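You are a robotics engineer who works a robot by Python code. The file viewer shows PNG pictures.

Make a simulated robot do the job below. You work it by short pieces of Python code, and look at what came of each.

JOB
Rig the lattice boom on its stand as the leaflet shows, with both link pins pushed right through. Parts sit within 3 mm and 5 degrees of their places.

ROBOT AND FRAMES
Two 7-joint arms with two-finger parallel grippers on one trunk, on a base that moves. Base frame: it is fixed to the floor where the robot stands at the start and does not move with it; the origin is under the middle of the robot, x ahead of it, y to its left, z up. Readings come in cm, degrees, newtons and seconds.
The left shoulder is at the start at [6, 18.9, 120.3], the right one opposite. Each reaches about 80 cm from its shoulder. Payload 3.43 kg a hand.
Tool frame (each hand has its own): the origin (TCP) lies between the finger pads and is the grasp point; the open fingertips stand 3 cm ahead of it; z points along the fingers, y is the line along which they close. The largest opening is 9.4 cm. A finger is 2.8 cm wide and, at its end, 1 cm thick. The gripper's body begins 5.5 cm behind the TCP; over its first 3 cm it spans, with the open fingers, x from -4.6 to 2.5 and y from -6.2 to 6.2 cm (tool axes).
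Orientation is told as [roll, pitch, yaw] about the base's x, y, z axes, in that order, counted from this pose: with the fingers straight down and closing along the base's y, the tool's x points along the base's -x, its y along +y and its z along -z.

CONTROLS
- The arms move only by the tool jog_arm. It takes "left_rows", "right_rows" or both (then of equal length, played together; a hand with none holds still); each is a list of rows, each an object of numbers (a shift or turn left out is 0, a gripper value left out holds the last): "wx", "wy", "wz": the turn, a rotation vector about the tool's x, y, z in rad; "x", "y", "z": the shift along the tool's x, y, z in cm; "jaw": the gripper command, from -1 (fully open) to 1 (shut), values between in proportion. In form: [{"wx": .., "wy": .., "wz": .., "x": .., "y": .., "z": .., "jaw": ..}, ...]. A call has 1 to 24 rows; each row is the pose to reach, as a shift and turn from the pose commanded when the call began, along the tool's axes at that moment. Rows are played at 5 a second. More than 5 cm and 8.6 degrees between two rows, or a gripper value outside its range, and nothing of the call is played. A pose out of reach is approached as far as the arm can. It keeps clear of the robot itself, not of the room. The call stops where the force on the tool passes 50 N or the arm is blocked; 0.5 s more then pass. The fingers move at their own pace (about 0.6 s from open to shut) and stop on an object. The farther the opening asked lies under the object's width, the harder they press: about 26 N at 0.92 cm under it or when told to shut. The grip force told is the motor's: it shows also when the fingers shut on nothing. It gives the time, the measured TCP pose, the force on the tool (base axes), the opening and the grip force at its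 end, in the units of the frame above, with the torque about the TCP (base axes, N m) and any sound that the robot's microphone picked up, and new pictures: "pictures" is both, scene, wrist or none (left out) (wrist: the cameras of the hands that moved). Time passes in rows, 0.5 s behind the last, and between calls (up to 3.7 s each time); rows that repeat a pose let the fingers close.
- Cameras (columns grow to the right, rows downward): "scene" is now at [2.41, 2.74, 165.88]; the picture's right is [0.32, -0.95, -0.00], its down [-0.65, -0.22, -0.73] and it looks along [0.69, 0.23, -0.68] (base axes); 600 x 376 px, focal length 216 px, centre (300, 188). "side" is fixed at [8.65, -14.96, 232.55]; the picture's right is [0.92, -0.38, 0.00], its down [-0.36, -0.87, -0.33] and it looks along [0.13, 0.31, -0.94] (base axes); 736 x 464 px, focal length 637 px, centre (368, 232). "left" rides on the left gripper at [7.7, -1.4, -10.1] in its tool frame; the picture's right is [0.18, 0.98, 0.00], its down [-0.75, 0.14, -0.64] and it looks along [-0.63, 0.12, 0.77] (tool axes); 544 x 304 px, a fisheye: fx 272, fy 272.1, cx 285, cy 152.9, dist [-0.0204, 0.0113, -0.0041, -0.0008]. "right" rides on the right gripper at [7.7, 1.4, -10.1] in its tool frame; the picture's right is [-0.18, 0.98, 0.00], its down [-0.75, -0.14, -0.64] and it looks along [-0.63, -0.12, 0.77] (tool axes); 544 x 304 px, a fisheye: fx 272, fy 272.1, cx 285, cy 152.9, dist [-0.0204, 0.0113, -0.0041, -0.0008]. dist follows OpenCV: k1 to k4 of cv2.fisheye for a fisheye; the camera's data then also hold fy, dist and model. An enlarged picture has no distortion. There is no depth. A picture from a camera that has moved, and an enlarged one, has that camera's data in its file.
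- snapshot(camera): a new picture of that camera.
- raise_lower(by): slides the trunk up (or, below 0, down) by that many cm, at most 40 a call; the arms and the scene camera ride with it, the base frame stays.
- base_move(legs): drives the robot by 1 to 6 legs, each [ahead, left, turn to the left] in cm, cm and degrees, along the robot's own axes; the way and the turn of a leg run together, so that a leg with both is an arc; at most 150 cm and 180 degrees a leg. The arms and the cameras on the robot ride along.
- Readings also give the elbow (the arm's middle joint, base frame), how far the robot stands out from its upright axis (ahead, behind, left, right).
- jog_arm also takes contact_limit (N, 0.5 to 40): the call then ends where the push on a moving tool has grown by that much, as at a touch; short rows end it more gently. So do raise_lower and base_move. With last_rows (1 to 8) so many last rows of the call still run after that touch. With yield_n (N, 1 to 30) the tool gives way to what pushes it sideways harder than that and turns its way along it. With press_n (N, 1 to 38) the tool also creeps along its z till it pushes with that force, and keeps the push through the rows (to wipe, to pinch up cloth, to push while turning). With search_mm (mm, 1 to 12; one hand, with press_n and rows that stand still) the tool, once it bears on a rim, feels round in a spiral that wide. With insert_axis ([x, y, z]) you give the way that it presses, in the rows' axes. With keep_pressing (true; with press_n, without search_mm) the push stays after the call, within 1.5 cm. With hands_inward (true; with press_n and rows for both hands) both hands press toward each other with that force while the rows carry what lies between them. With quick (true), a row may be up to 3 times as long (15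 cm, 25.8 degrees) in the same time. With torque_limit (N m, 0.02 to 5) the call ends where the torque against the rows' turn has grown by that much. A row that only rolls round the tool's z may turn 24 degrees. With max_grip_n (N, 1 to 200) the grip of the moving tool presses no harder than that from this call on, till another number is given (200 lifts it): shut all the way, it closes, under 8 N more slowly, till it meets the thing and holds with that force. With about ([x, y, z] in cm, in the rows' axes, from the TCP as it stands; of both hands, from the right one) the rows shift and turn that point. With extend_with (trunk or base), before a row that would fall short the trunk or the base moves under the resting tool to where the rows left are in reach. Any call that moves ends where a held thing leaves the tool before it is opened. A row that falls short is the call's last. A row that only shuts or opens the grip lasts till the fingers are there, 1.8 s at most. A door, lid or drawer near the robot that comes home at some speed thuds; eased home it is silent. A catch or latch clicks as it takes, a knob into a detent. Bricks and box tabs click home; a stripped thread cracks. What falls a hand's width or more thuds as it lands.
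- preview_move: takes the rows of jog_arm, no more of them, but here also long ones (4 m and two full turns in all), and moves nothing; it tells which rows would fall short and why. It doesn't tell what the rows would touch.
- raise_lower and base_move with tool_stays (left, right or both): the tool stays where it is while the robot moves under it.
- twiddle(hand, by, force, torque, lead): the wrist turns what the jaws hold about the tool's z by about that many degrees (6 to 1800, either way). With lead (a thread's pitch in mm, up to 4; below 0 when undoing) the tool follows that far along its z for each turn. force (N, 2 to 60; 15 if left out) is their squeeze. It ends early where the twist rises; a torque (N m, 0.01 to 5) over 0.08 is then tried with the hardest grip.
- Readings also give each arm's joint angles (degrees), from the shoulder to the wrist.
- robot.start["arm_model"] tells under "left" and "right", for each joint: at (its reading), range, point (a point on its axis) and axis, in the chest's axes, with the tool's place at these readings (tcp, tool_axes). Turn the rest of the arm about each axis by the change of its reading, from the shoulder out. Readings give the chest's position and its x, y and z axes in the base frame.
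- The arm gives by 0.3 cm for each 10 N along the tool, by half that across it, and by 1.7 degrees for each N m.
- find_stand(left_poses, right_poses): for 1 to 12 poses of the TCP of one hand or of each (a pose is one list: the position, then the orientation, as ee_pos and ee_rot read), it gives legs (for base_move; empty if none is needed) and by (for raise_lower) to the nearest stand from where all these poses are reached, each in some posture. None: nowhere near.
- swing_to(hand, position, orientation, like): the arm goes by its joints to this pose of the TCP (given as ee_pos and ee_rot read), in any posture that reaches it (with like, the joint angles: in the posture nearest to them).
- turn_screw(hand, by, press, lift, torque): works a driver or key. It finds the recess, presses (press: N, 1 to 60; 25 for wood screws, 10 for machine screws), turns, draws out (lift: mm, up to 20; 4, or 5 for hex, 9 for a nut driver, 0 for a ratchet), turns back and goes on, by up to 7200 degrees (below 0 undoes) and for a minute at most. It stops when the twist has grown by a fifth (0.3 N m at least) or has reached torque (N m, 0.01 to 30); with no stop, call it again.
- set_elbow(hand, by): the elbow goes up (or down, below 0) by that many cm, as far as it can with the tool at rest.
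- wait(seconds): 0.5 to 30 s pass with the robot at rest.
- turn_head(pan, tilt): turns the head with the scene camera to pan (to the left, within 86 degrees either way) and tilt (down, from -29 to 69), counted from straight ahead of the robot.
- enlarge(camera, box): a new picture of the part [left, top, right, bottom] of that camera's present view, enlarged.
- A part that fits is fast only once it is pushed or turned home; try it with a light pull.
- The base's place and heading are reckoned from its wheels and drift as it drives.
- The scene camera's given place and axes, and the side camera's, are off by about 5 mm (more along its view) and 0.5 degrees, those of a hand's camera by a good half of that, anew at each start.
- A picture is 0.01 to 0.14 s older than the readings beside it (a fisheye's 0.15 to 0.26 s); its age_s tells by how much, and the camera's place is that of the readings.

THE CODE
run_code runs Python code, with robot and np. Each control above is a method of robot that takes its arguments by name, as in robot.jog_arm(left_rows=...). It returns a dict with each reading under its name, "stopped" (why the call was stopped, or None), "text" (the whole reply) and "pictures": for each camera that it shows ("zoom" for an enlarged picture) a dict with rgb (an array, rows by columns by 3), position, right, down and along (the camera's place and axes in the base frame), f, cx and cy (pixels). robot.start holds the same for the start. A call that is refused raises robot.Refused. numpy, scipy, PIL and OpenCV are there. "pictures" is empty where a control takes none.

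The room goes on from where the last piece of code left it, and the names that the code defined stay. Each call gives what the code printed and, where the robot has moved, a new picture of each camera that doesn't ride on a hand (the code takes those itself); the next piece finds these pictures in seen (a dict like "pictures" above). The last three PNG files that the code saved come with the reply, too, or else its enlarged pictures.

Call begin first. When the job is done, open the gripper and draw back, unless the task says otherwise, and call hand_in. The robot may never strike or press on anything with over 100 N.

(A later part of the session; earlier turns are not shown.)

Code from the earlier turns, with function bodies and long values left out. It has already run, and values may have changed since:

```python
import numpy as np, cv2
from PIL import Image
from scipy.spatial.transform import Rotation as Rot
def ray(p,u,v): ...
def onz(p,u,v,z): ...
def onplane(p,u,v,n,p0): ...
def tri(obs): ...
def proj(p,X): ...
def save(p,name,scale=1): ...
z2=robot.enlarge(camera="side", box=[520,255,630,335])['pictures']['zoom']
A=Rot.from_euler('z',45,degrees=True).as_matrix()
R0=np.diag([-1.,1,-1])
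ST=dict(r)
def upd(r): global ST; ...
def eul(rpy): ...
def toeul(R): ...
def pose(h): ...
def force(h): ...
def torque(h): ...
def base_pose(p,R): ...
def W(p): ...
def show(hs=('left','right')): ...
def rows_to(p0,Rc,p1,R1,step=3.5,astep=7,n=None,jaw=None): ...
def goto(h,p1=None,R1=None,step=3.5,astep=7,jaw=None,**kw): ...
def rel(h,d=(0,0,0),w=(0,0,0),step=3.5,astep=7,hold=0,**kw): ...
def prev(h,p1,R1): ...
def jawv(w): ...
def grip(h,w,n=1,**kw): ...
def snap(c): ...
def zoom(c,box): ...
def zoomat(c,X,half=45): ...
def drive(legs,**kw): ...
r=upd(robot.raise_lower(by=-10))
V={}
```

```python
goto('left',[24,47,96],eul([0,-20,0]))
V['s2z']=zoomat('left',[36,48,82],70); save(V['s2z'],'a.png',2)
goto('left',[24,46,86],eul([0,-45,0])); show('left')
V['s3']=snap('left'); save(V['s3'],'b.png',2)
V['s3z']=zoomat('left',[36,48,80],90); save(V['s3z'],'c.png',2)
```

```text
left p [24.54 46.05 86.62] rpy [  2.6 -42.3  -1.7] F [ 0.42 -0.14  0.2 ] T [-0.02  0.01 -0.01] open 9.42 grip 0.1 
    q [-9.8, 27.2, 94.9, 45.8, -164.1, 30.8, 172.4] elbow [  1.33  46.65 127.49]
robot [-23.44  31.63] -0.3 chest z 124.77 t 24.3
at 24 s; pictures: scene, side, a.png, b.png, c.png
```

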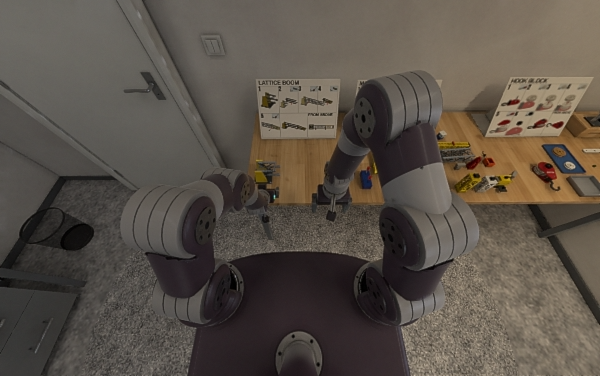

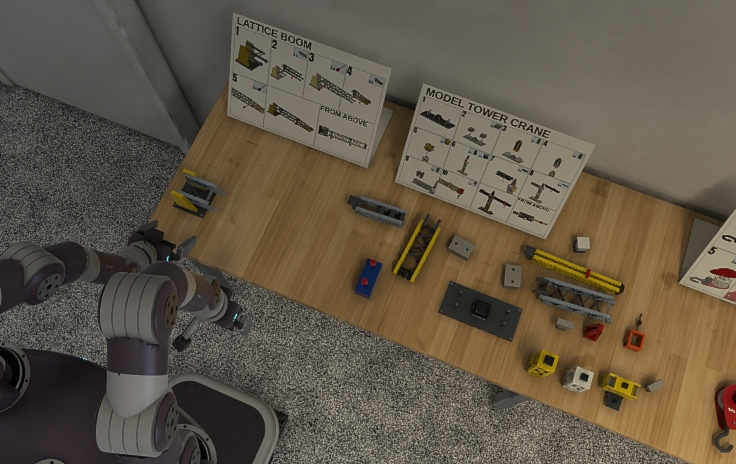

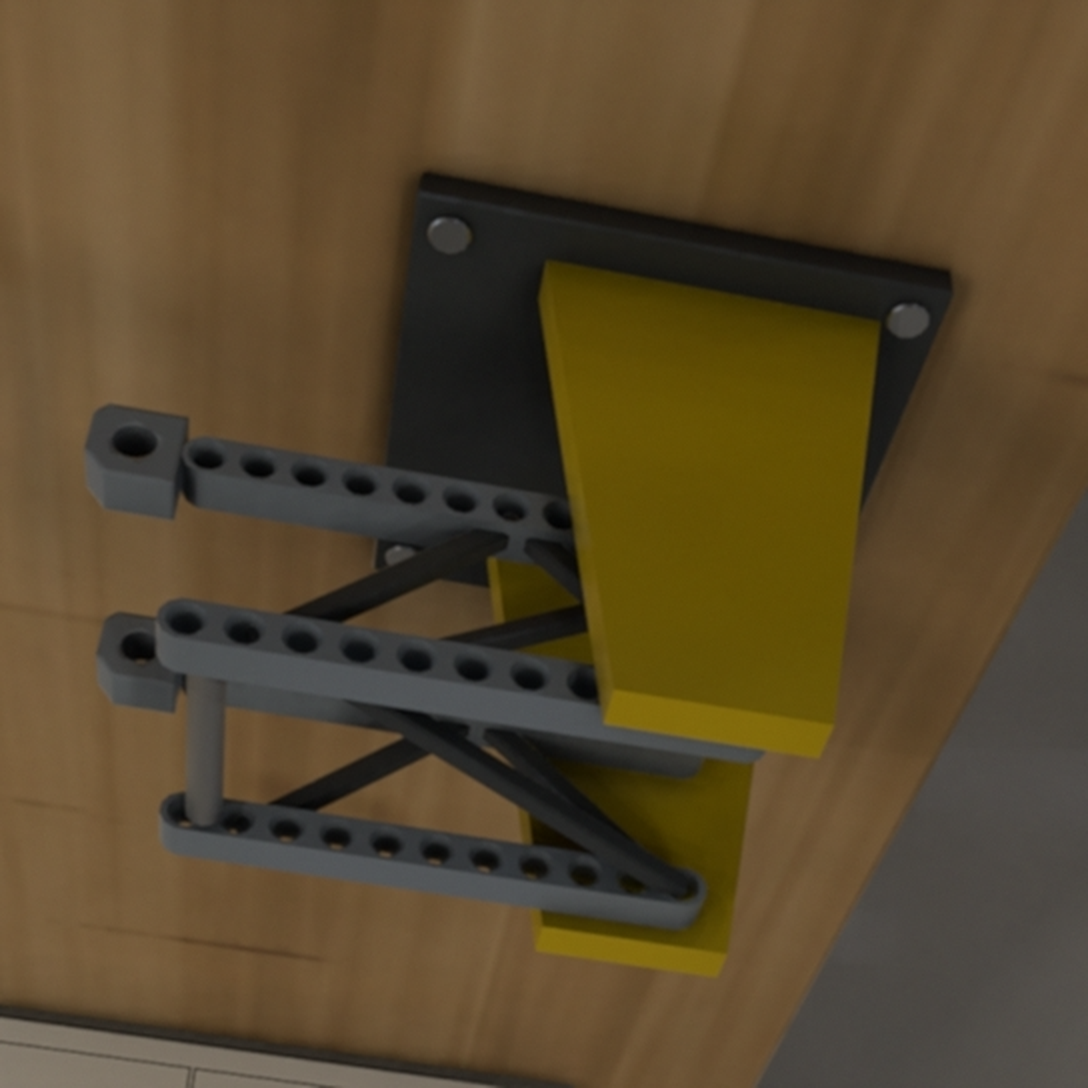

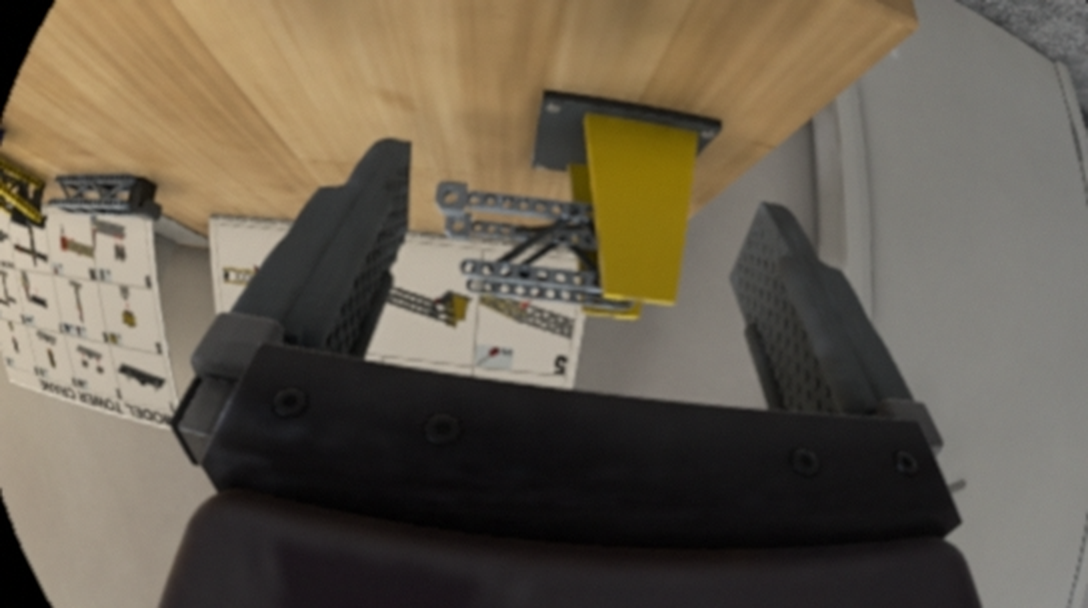

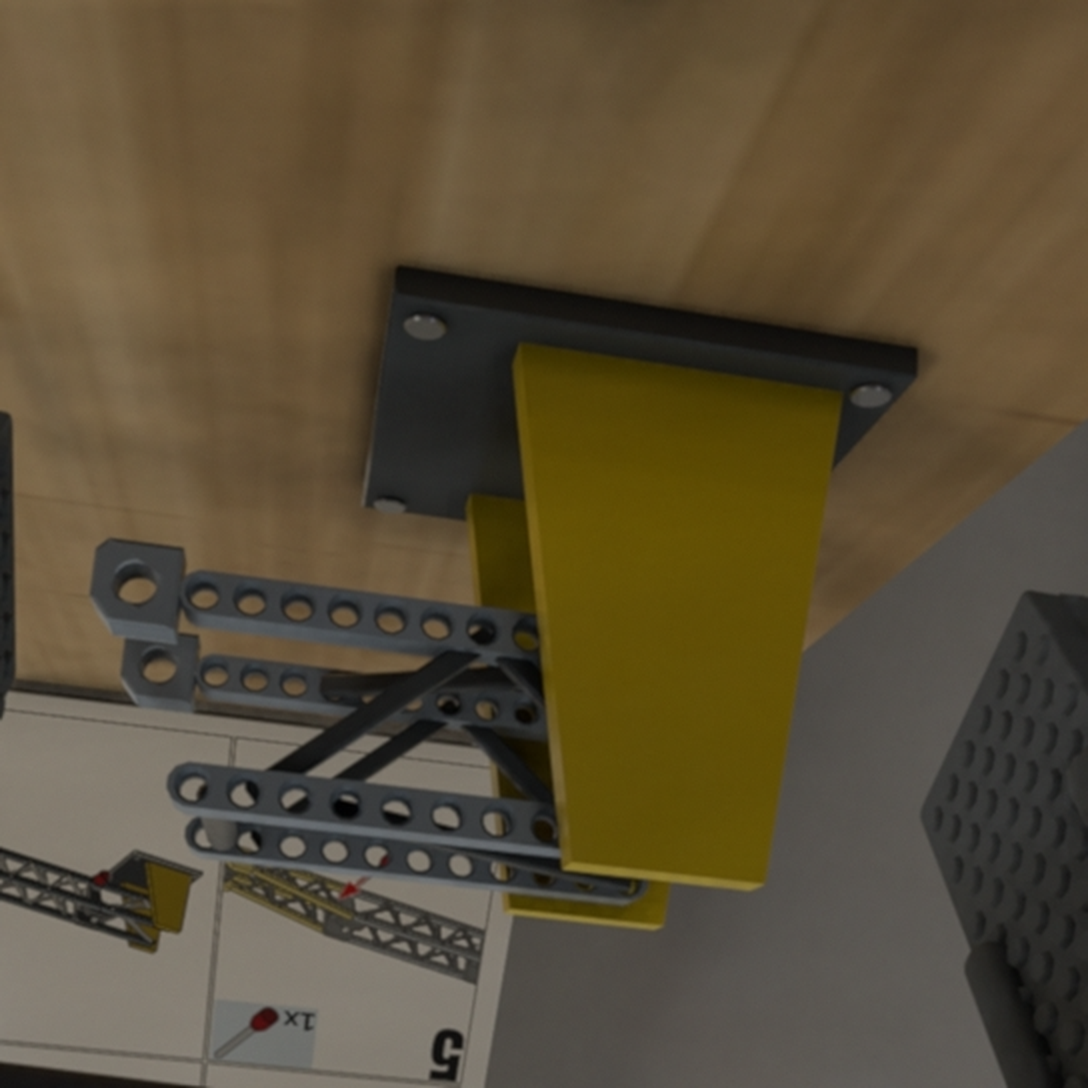

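```python
def T2(*obs,s=2):
    return tri([(V[k] if isinstance(k,str) else k,(u+.5)/s-.5,(v+.5)/s-.5) for k,u,v in obs])
print({k:V['s1z'][k] for k in ('f','cx','cy')})
print('eyeF',T2(('s1z',131,351),('s2z',134,441),('s3z',135,583)))
print('eyeR',T2(('s1z',122,653),('s2z',141,647),('s3z',158,665)))
print('boltFR',T2(('s1z',414,286),('s2z',449,235),('s3z',424,326)))
print('boltFL',T2(('s1z',817,371),('s2z',908,320),('s3z',870,395)))
print('boltRR',T2(('s2z',401,555),('s3z',389,505)))
print('topholeF',T2(('s2z',184,621),('s3z',192,786)))
print('bar rear',T2(('s1z',187,742),('s2z',203,817)))
print('plate FR bottom',T2(('s1z',390,240),('s2z',424,172),('s3z',398,267)))
print('plate FL bottom',T2(('s2z',949,270),('s3z',917,348)))
print('yellow top',T2(('s1z',627,453),('s2z',612,688),('s3z',571,862)))
print('yellow top',T2(('s1z',849,492),('s2z',835,724),('s3z',766,881)))
```

```text
{'f': 693.1, 'cx': 228.8, 'cy': 572.4}
eyeF (array([35.72, 41.41, 81.19]), [0.105, 0.072, 0.038])
eyeR (array([40.62, 41.44, 81.18]), [0.129, 0.105, 0.028])
boltFR (array([34.68, 45.65, 76.57]), [0.066, 0.093, 0.027])
boltFL (array([34.66, 53.34, 76.54]), [0.012, 0.101, 0.099])
boltRR (array([42.3 , 45.71, 76.58]), [0.045, 0.045])
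topholeF (array([35.9 , 42.74, 84.35]), [0.015, 0.015])
bar rear (array([40.5 , 43.07, 84.59]), [0.083, 0.083])
plate FR bottom (array([34.12, 45.1 , 75.93]), [0.075, 0.097, 0.024])
plate FL bottom (array([34.09, 53.88, 75.88]), [0.092, 0.092])
yellow top (array([34.9 , 48.88, 85.07]), [0.032, 0.07, 0.041])
yellow top (array([34.85, 52.13, 85.05]), [0.047, 0.115, 0.087])
at 24 s; pictures: none, as the robot has not moved
```

```python
from scipy.optimize import least_squares
AM=robot.start['arm_model']
def fk_chest(h,q,pts=False):
    m=AM[h]; R=np.eye(3); t=np.zeros(3); P=[]
    for i in range(7):
        a=np.array(m['axis'][i]); a=a/np.linalg.norm(a); p=np.array(m['point'][i])
        P.append(R@p+t)
        Ri=Rot.from_rotvec(a*np.radians(q[i]-m['at'][i])).as_matrix()
        t=t+R@(p-Ri@p); R=R@Ri
    Rt=np.array(m['tool_axes']).T
    out=(R@np.array(m['tcp'])+t, R@Rt)
    return out+(np.array(P),) if pts else out
def chest(): return A.T@np.array(ST['chest position']), A.T@np.array(ST['chest axes']).T
def fk(h,q,ch=None):
    c,C=ch or chest(); p,R,P=fk_chest(h,q,True); return c+C@p, C@R, c+P@C.T
for h in ('left','right'):
    p,R,P=fk(h,ST[h+'_joint angles']); print(p,toeul(R),pose(h)[0],toeul(pose(h)[1]))
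def ik(h,p,R,q0,ch=None,wreg=0.002):
    lo,hi=np.array(AM[h]['range']).T; q0=np.clip(np.array(q0,float),lo+1,hi-1)
    def f(q):
        pp,RR,_=fk(h,q,ch); return np.r_[pp-p, 30*Rot.from_matrix(RR@R.T).as_rotvec(), wreg*(q-q0)]
    s=least_squares(f,q0,bounds=(lo,hi)); return s.x, float(np.linalg.norm(s.fun[:6]))
def swing(h,p,R,like=None):
    pp,oo=base_pose(p,R); kw={} if like is None else {'like':[float(v) for v in like]}
    return upd(robot.swing_to(hand=h,position=pp,orientation=oo,**kw))
rel('left',[-6,0,10]); show('left')
q,e=ik('left',np.array([15,48,102.]),eul([0,0,0]),[0,45,10,90,0,35,0]); print(q,e)
swing('left',[15,48,102],eul([0,0,0]),like=q); show('left')
```

```text
[24.31 46.12 86.76] [  2.52 -42.51  -1.64] [24.54 46.05 86.62] [  2.6 -42.3  -1.7]
[ 10.12  20.99 101.4 ] [-0.02  0.06 -0.11] [ 10.4   20.88 101.28] [ 0.   0.1 -0.1]
left p [18.43 46.01 96.95] rpy [  2.3 -42.3  -1.5] F [0.64 0.21 0.1 ] T [-0.01 -0.04 -0.03] open 9.42 grip 0.1 
    q [-12.5, -8.2, 95.8, 82.1, -161.4, 32.5, 172.6] elbow [ -3.63  47.39 138.29]
robot [-23.44  31.63] -0.3 chest z 125.1 t 25.6
[ -4.09  27.65  19.59 116.46   0.01  16.37   4.19] 0.0006288571726002282
left p [ 15.04  47.98 101.99] rpy [0.  0.1 0.1] F [ 0.07 -0.49 -0.2 ] T [-0.01 -0.01  0.01] open 9.42 grip 0.0 
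    q [-4.1, 20.8, 37.0, 105.6, -0.1, 16.5, 4.3] elbow [  4.06  48.9  147.28]
robot [-23.44  31.63] -0.3 chest z 127.25 t 28.8
at 29 s; pictures: scene, side
```

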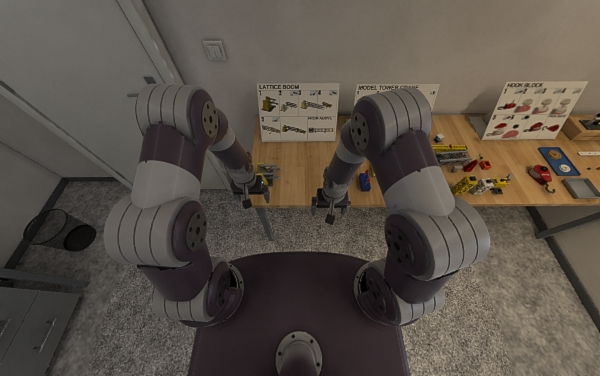

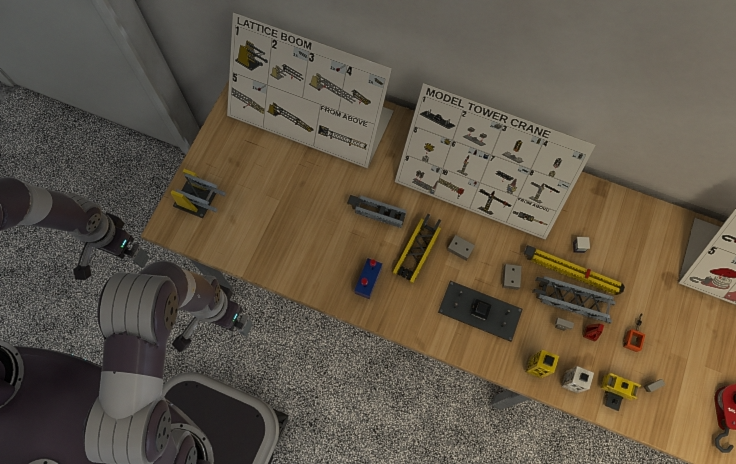

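```python
goto('left',[42,38,104],eul([0,-28,0])); show('left')
p=snap('left')
def rot180(p,name,scale=1):
    im=Image.fromarray(np.array(p['rgb'],dtype=np.uint8)[::-1,::-1])
    im.resize((int(im.width*scale),int(im.height*scale)),Image.LANCZOS).save(name)
rot180(p,'a.png',2)
rot180(zoomat('left',[74,42,91],70),'b.png',2)
rot180(zoomat('left',[69,27,83],70),'c.png',2)
```

```text
left p [ 42.13  37.73 104.13] rpy [  0.1 -27.9  -0.1] F [-0.14 -0.42  0.1 ] T [ 0.03 -0.01  0.01] open 9.42 grip 0.0 
    q [-14.4, 51.3, 22.3, 59.0, -19.3, 21.3, 30.8] elbow [ 10.68  43.22 138.4 ]
robot [-23.44  31.63] -0.3 chest z 127.06 t 31.0
at 31 s; pictures: scene, side, a.png, b.png, c.png
```

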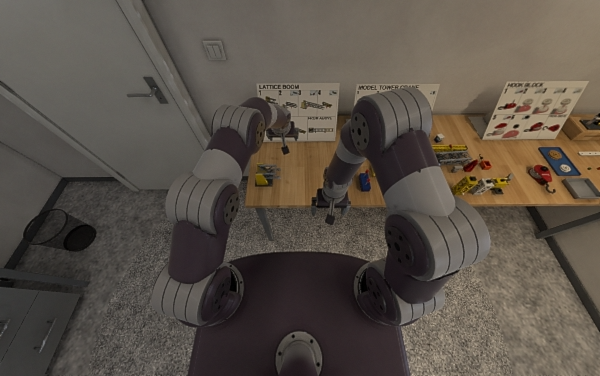

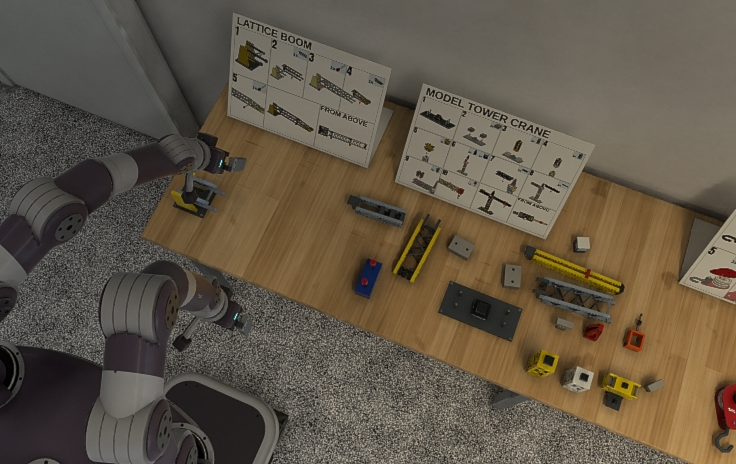

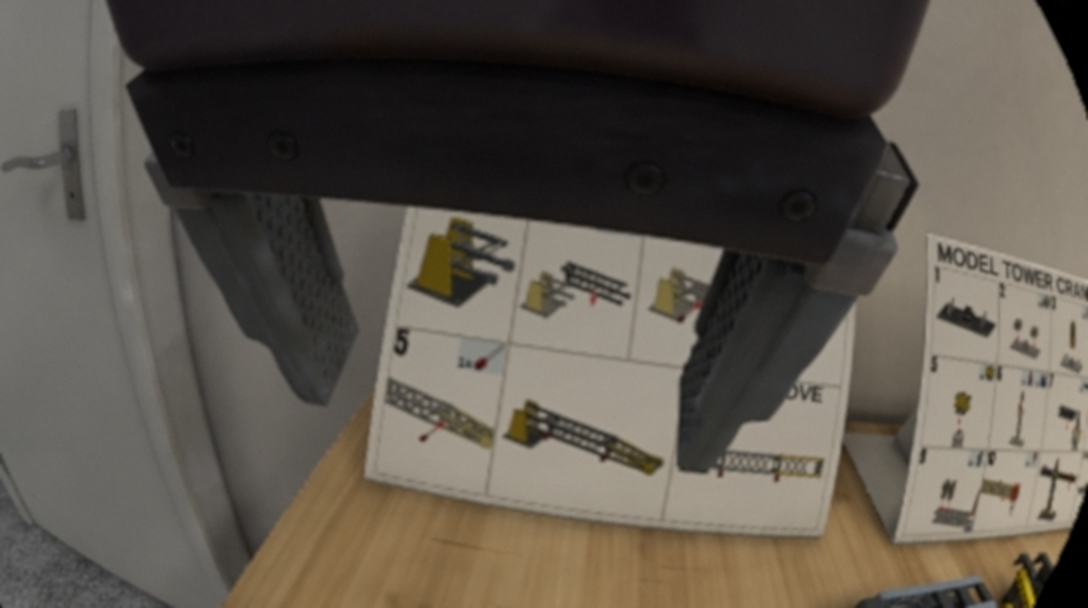

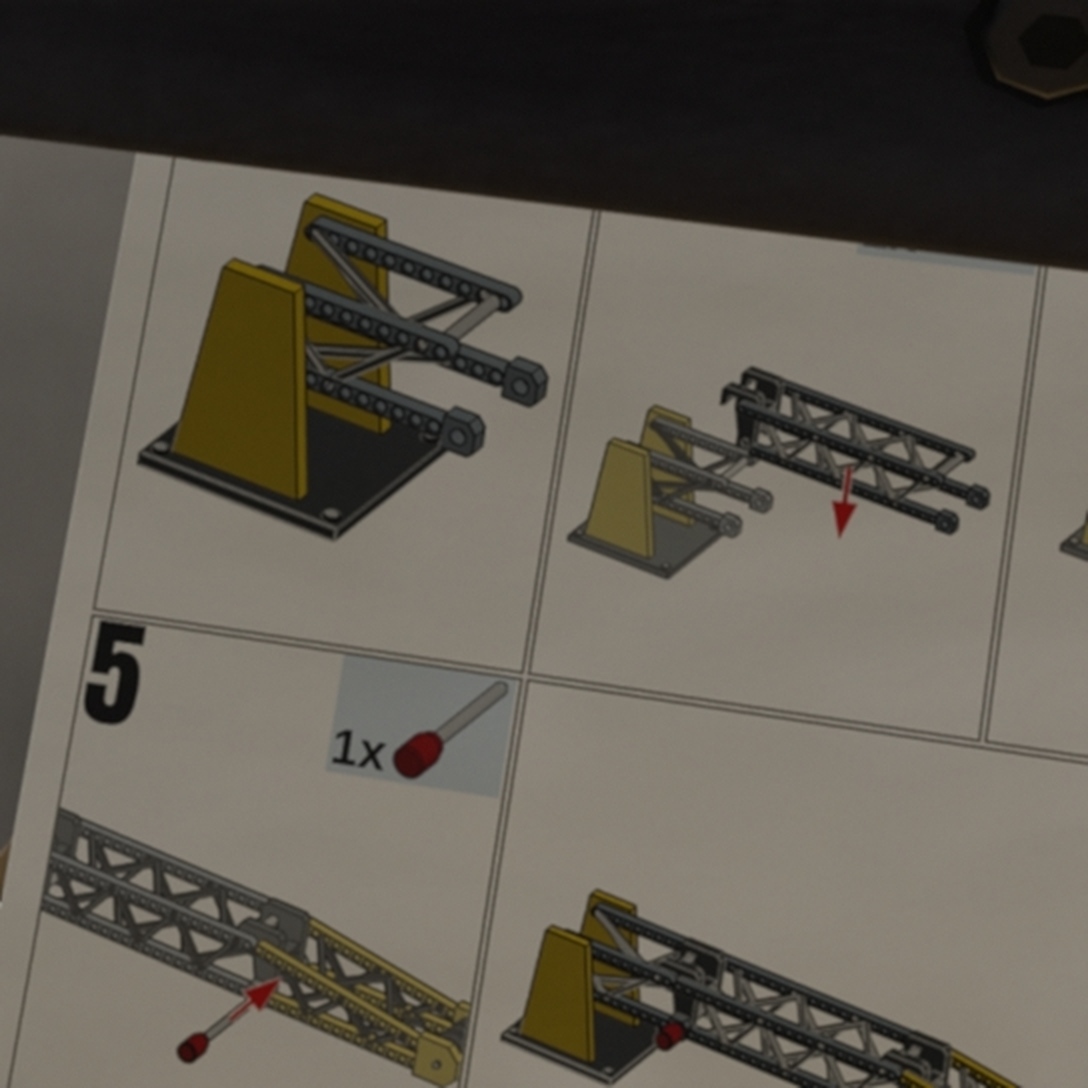

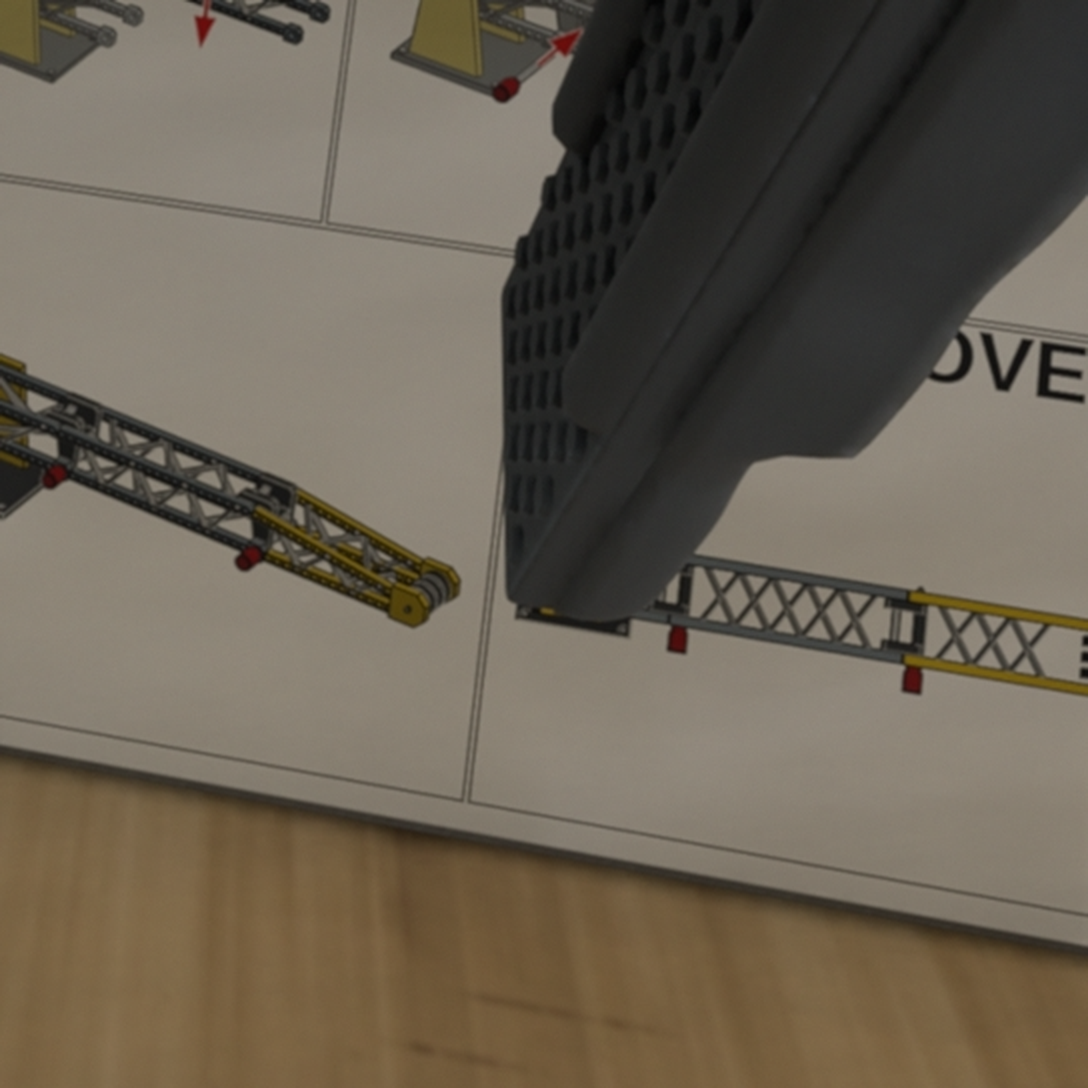

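```python
goto('left',[12,50,106],eul([0,0,0]))
sd=W(seen['side'])
z2w=W(z2)
for n,(u,v) in dict(tl=(185,125),tr=(592,248),bl=(160,232),br=(572,358)).items(): print(n,onz(z2w,u,v,80))
r=drive([[0,-58,0],[11,0,0]]); show()
```

```text
tl [ 51.37 -40.69  80.  ]
tr [ 52.77 -58.18  80.  ]
bl [ 46.47 -41.1   80.  ]
br [ 47.87 -58.64  80.  ]
left p [ 22.55  -7.11 105.87] rpy [-0.3 -0.2 -1.4] F [-0.   -0.28  0.4 ] T [-0.05 -0.01 -0.05] open 9.42 grip 0.1 
    q [0.9, 10.0, 37.4, 114.3, 0.9, 18.2, -1.7] elbow [ 10.68  -6.84 151.04]
right p [ 20.32 -36.76 101.38] rpy [-0.   0.1 -1.3] F [ 0.07 -0.64  0.  ] T [ 0.02 -0.01  0.02] open 9.4 grip 0.1 
    q [-17.1, 16.9, 41.2, 110.9, 0.0, 11.0, 17.1] elbow [ 11.99 -38.97 147.95]
robot [-12.74 -25.47] -1.4 chest z 127.04 t 38.2
at 38 s; pictures: scene, side
```

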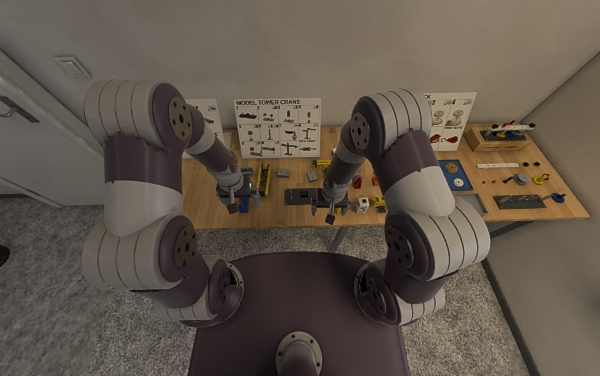

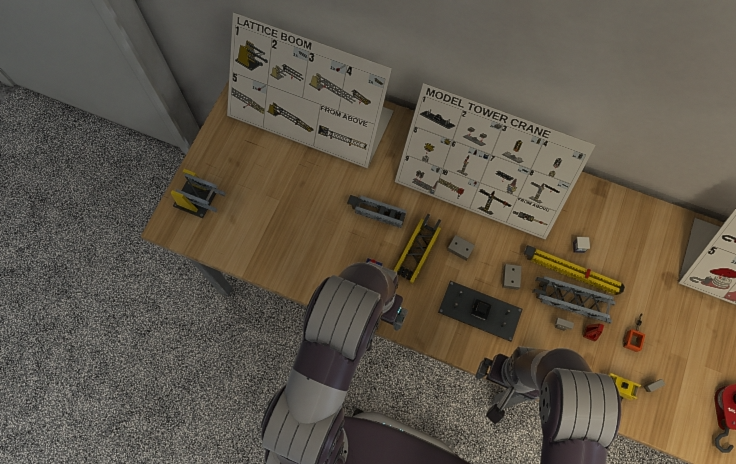

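```python
goto('right',[48,-46,98],eul([0,0,0])); show('right')
V['m1']=snap('right'); save(V['m1'],'a.png',2)
V['m1z']=zoomat('right',[49,-49,79],115); save(V['m1z'],'b.png',2)
goto('right',[38,-42,93],eul([0,-10,0])); show('right')
V['m2z']=zoomat('right',[49,-42,79],50); save(V['m2z'],'c.png',2)
```

```text
right p [ 48.1  -45.78  97.9 ] rpy [-0.1  0.   0.1] F [-0.64  0.07  0.1 ] T [ 0.03 -0.03  0.  ] open 9.4 grip 0.1 
    q [-0.1, 69.6, 10.6, 46.3, -0.2, 53.5, -1.3] elbow [ 24.19 -45.43 131.73]
robot [-12.76 -25.46] -1.4 chest z 127.09 t 41.2
right p [ 37.84 -42.4   92.98] rpy [  0.3 -10.2  -0. ] F [-0.21  0.35  0.5 ] T [-0.02 -0.02 -0.01] open 9.4 grip 0.0 
    q [-4.1, 47.0, 34.1, 76.7, -0.7, 11.9, 3.5] elbow [ 20.62 -43.13 136.98]
robot [-12.76 -25.46] -1.4 chest z 127.09 t 42.6
at 43 s; pictures: scene, side, a.png, b.png, c.png
```

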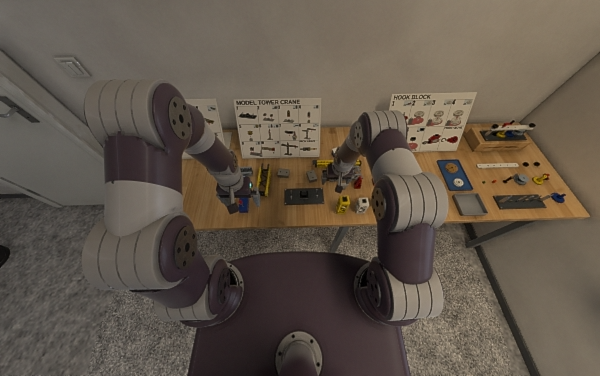

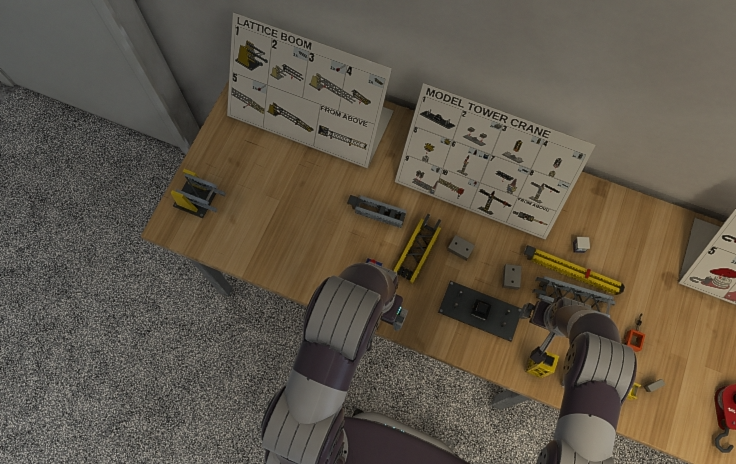

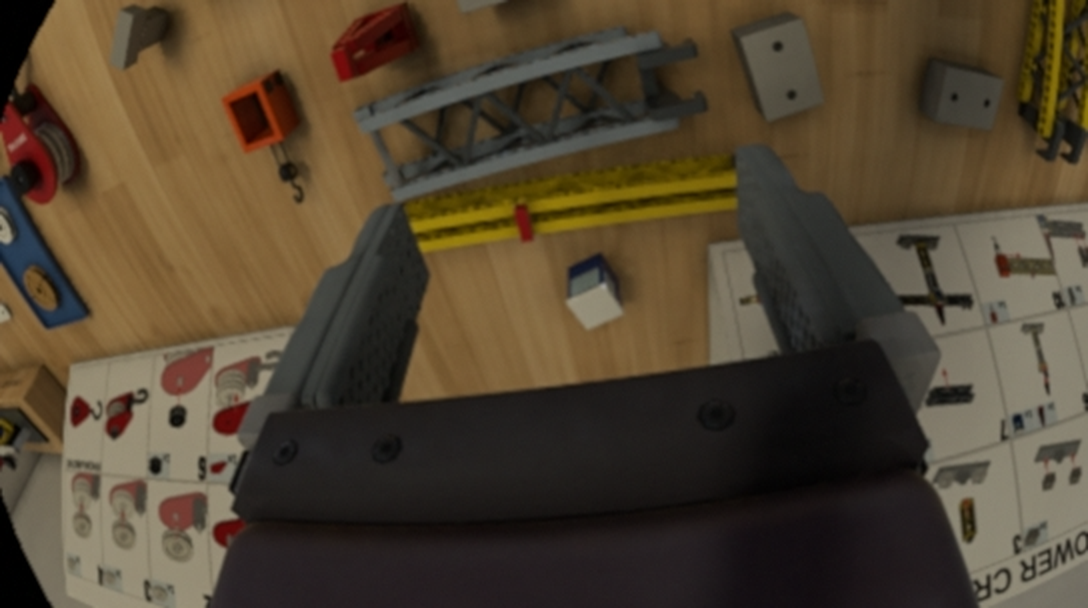

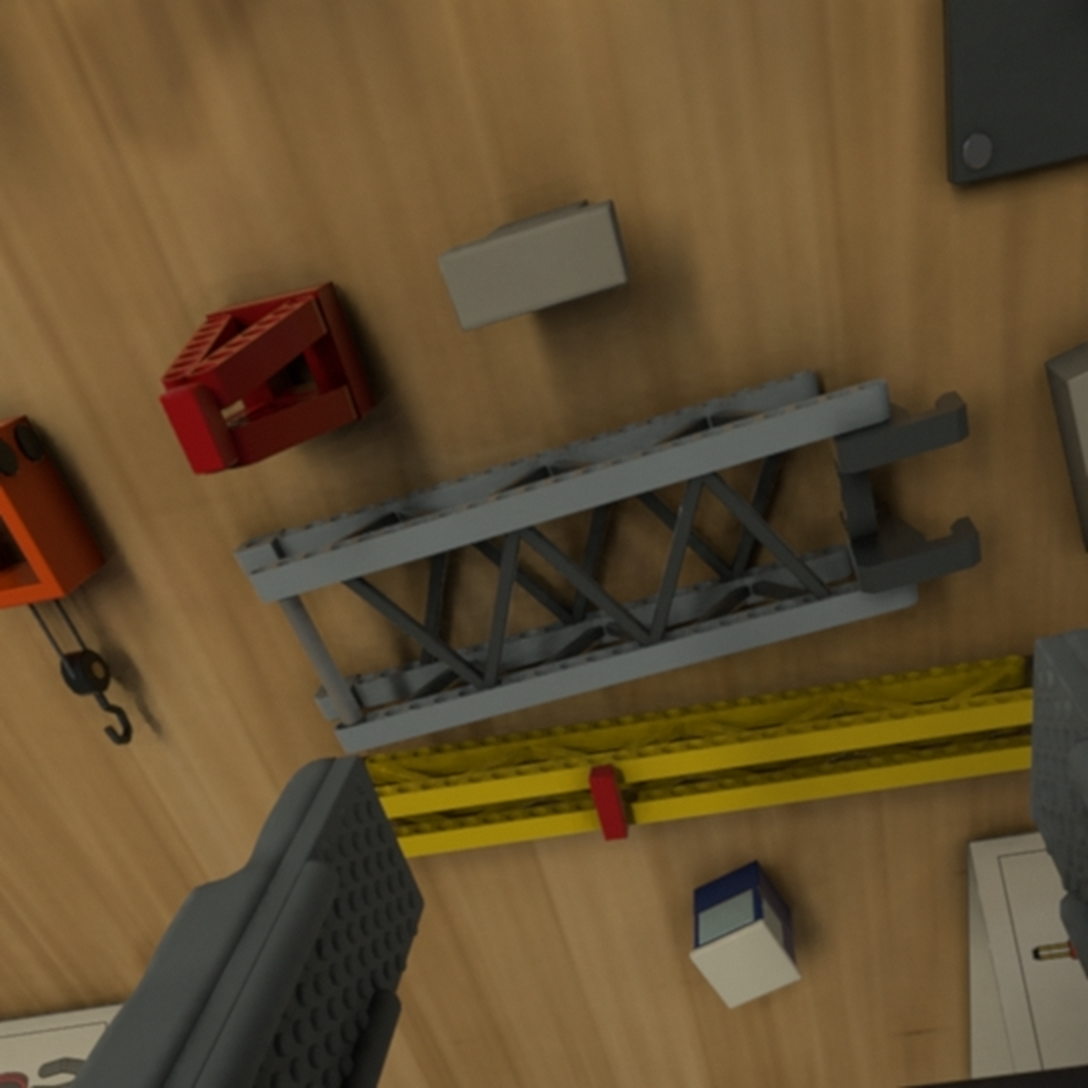

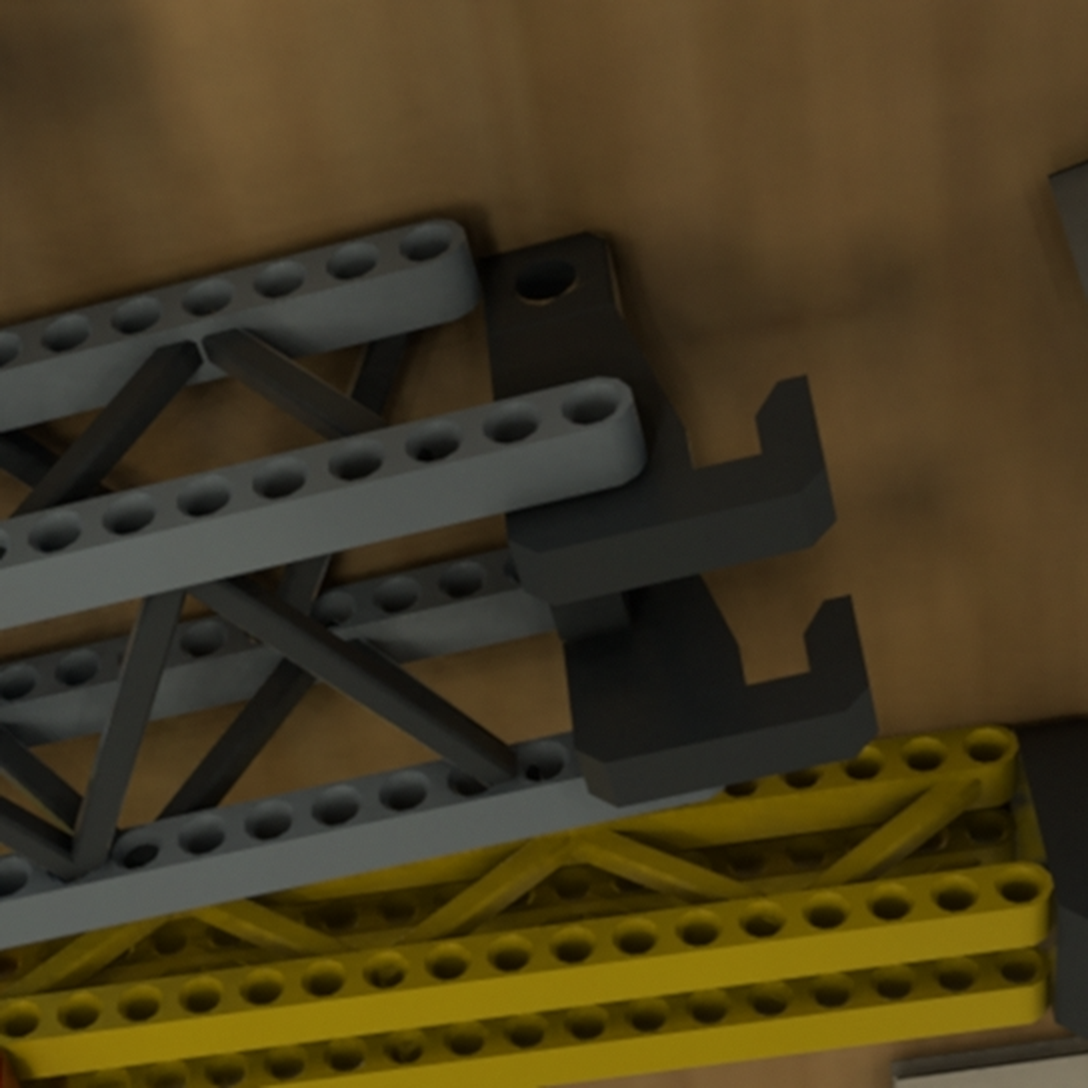

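```python
V['m2w']=zoomat('right',[49,-50,79],125); save(V['m2w'],'a.png',2)
goto('right',[48,-47,95],eul([0,0,-86])); show('right')
V['m3']=snap('right'); save(V['m3'],'b.png',2)
V['m3z']=zoomat('right',[49,-49,79],125); save(V['m3z'],'c.png',2)
```

```text
right p [ 48.32 -47.07  95.23] rpy [ -0.5  -0.1 -86.4] F [ 0.35 -0.21  0.1 ] T [ 0.02  0.05 -0.03] open 9.4 grip 0.1 
    q [1.3, 75.4, 9.9, 40.7, 0.0, 54.4, 83.8] elbow [ 24.57 -46.17 129.17]
robot [-12.76 -25.47] -1.4 chest z 127.09 t 45.5
at 46 s; pictures: scene, side, a.png, b.png, c.png
```

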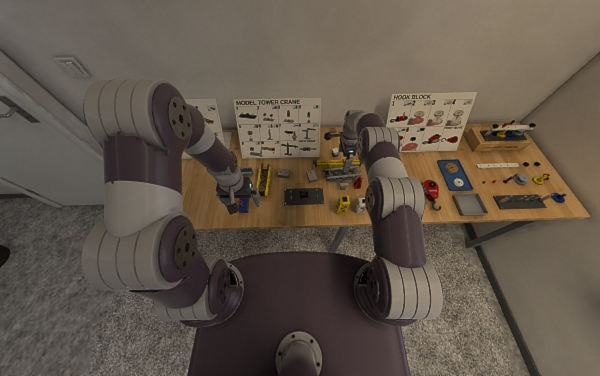

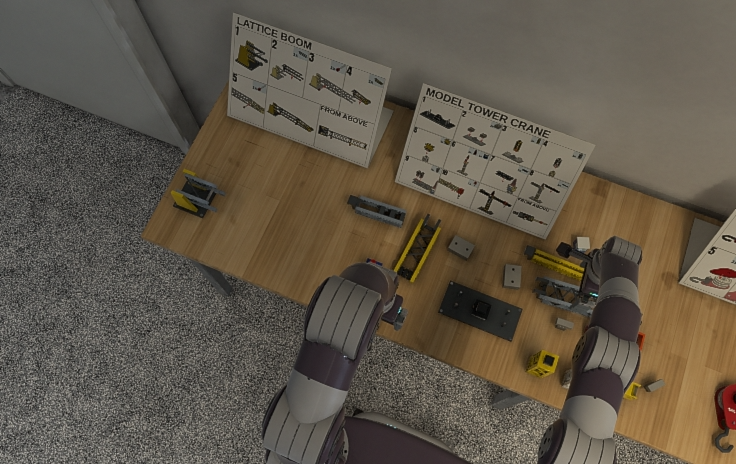

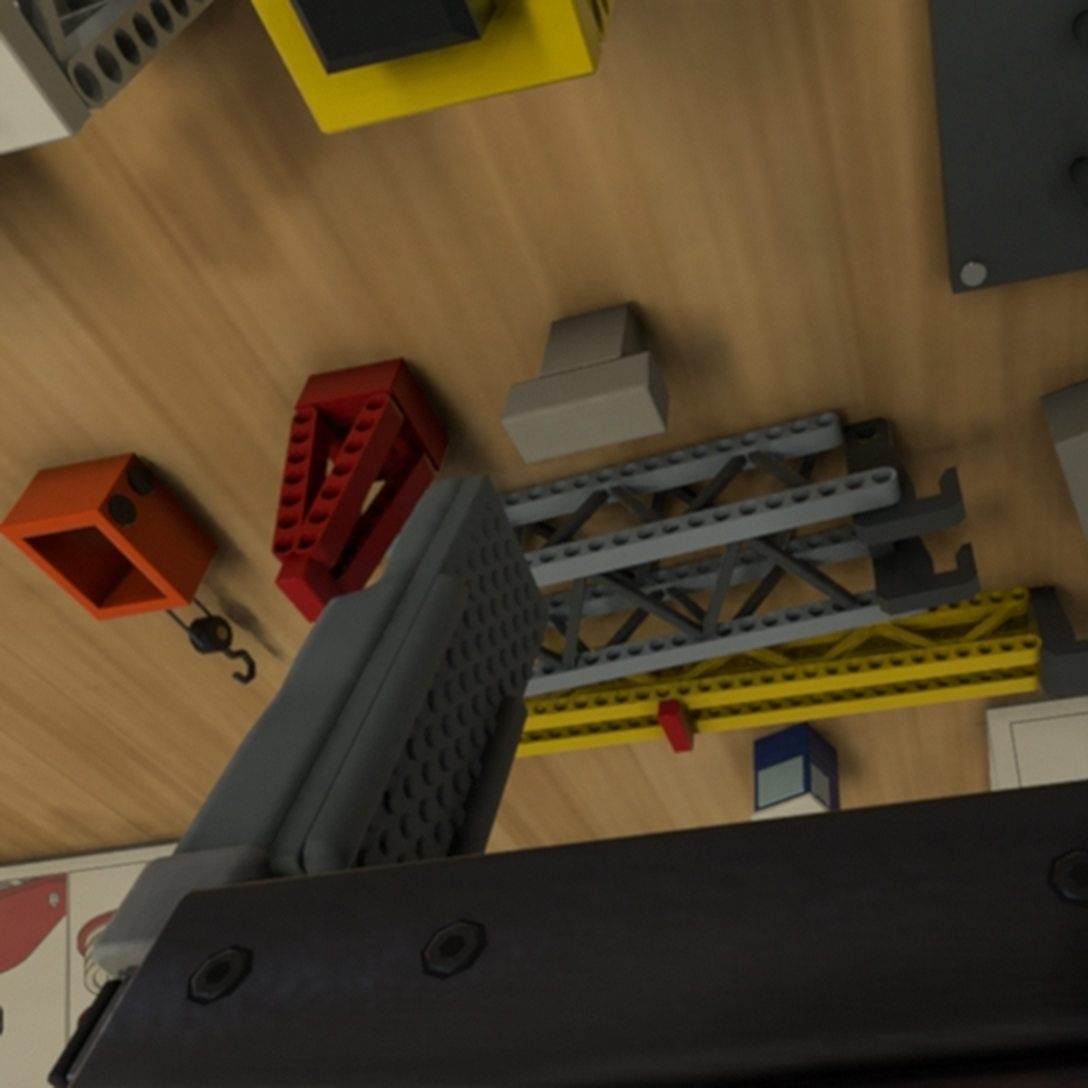

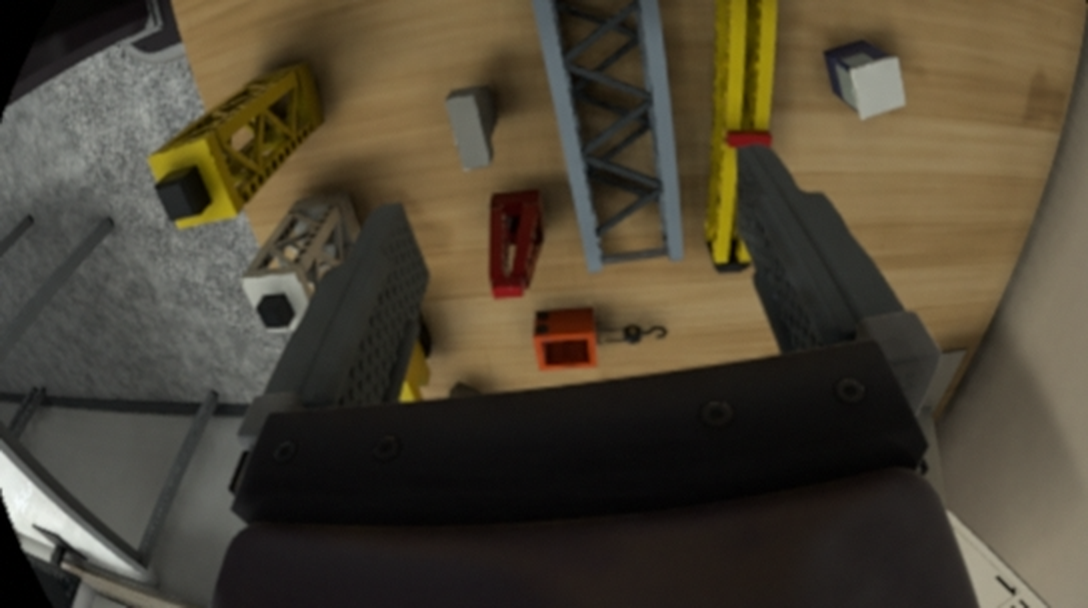

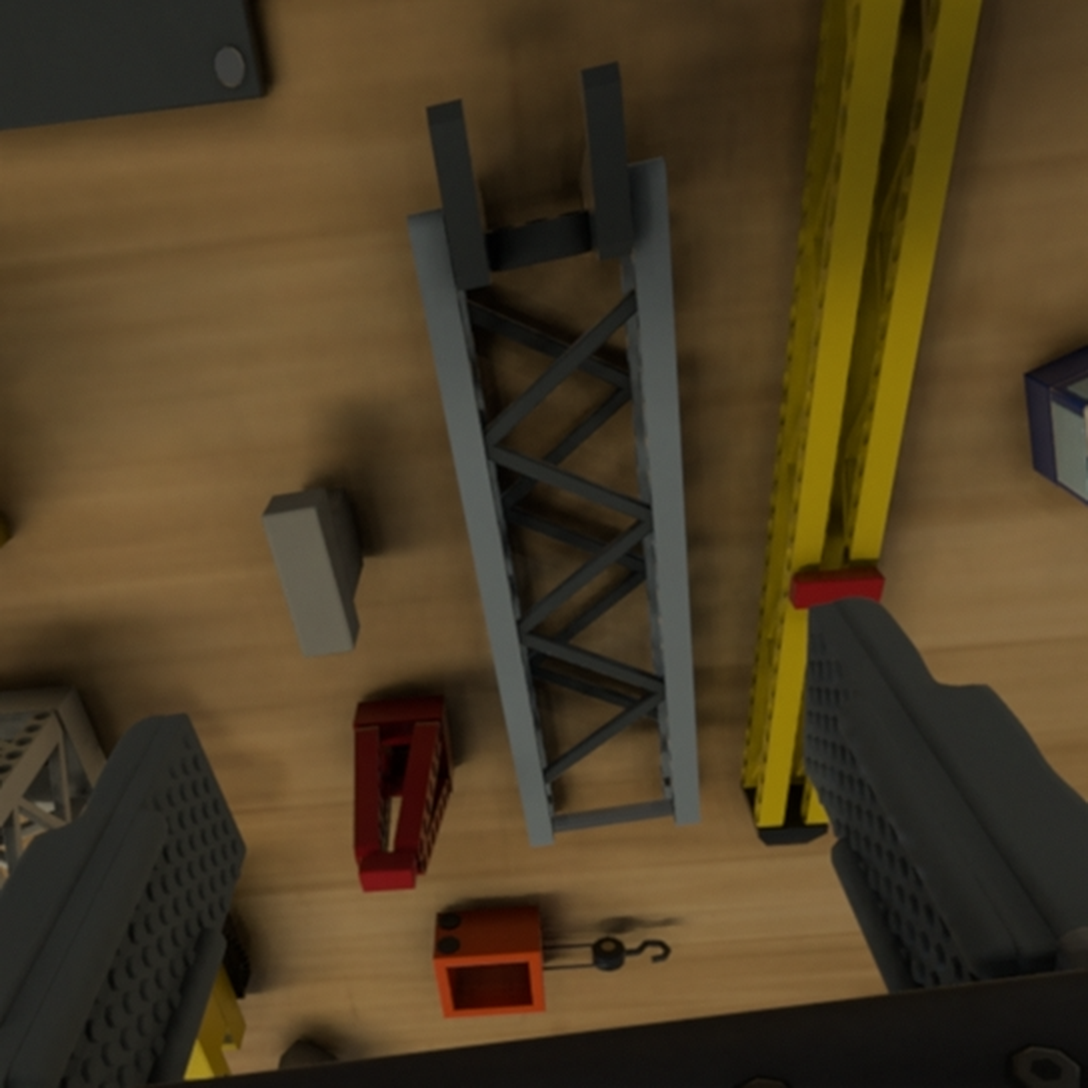

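```python
def ortho(p,c,ex,ey,w,h,res=50,grid=1.0,lab=None):
    # c: centre point; ex to the right of picture, ey up
    if isinstance(p,str): p=V[p]
    c=np.array(c,float);ex=np.array(ex,float);ey=np.array(ey,float)
    nx,ny=int(w*res),int(h*res)
    a=(np.arange(nx)-nx/2)/res; b=-(np.arange(ny)-ny/2)/res
    X=c+a[None,:,None]*ex+b[:,None,None]*ey
    uv=proj(p,X.reshape(-1,3)).reshape(ny,nx,2).astype(np.float32)
    im=cv2.remap(np.array(p['rgb'],dtype=np.uint8),uv[...,0],uv[...,1],cv2.INTER_CUBIC)
    im=(255*(im/255.)**0.7).astype(np.uint8)
    if grid:
        ov=im.copy(); a0=c@ex; b0=c@ey
        sx=np.sign(ex[np.argmax(abs(ex))]); sy=np.sign(ey[np.argmax(abs(ey))])
        for k in np.arange(np.ceil((a0-w/2)/grid),np.floor((a0+w/2)/grid)+1):
            x=int(round((k*grid-a0)*res+nx/2)); cv2.line(ov,(x,0),(x,ny),(0,255,255),1); cv2.putText(im,'%g'%(sx*k*grid),(x+2,12),0,0.4,(255,255,255),1);cv2.putText(ov,'%g'%(sx*k*grid),(x+2,12),0,0.4,(255,255,255),1)
        for k in np.arange(np.ceil((b0-h/2)/grid),np.floor((b0+h/2)/grid)+1):
            y=int(round(-(k*grid-b0)*res+ny/2)); cv2.line(ov,(0,y),(nx,y),(0,255,255),1); cv2.putText(im,'%g'%(sy*k*grid),(2,y-2),0,0.4,(255,255,255),1);cv2.putText(ov,'%g'%(sy*k*grid),(2,y-2),0,0.4,(255,255,255),1)
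        im=cv2.addWeighted(im,0.7,ov,0.3,0)
    return im
def top(p,c,w,h,res=50,grid=1.0): return ortho(p,c,[0,-1,0],[1,0,0],w,h,res,grid)
def front(p,c,w,h,res=50,grid=1.0): return ortho(p,c,[0,-1,0],[0,0,1],w,h,res,grid)
def out(name,*ims,ax=0): Image.fromarray(np.concatenate(ims,ax)).save(name)
print('T top',T2(('m1z',627,281),('m2w',668,431),('m3z',321,508)))
print('red top',T2(('m1z',195,472),('m2w',308,620),('m3z',362,890)))
print('yellow tower',T2(('m2w',327,133),('m3',178,227)))
print('bolt',T2(('m1z',977,150),('m2w',973,273),('m3z',229,66)))
print('lug hole',T2(('m2z',547,280),('m2w',868,434)))
print('hook tip',T2(('m2z',806,376),('m1z',955,393)), T2(('m2z',849,596),('m1z',968,517)))
out('a.png',top('m1z',[50,-49,79.9],24,14),top('m3z',[50,-49,79.9],24,14))
```

```text
T top (array([ 43.55, -46.57,  79.86]), [0.284, 0.089, 0.223])
red top (array([ 43.9 , -55.48,  84.95]), [0.522, 0.233, 0.346])
yellow tower (array([ 32.14, -46.4 ,  89.73]), [0.148, 0.148])
bolt (array([ 42.92, -37.82,  75.97]), [0.312, 0.139, 0.203])
lug hole (array([ 28.56, -40.91, 101.66]), [0.0, 0.0])
hook tip (array([ 47.17, -39.01,  79.04]), [0.036, 0.036]) (array([ 50.26, -38.74,  79.02]), [0.041, 0.041])
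at 46 s; pictures: a.png
```

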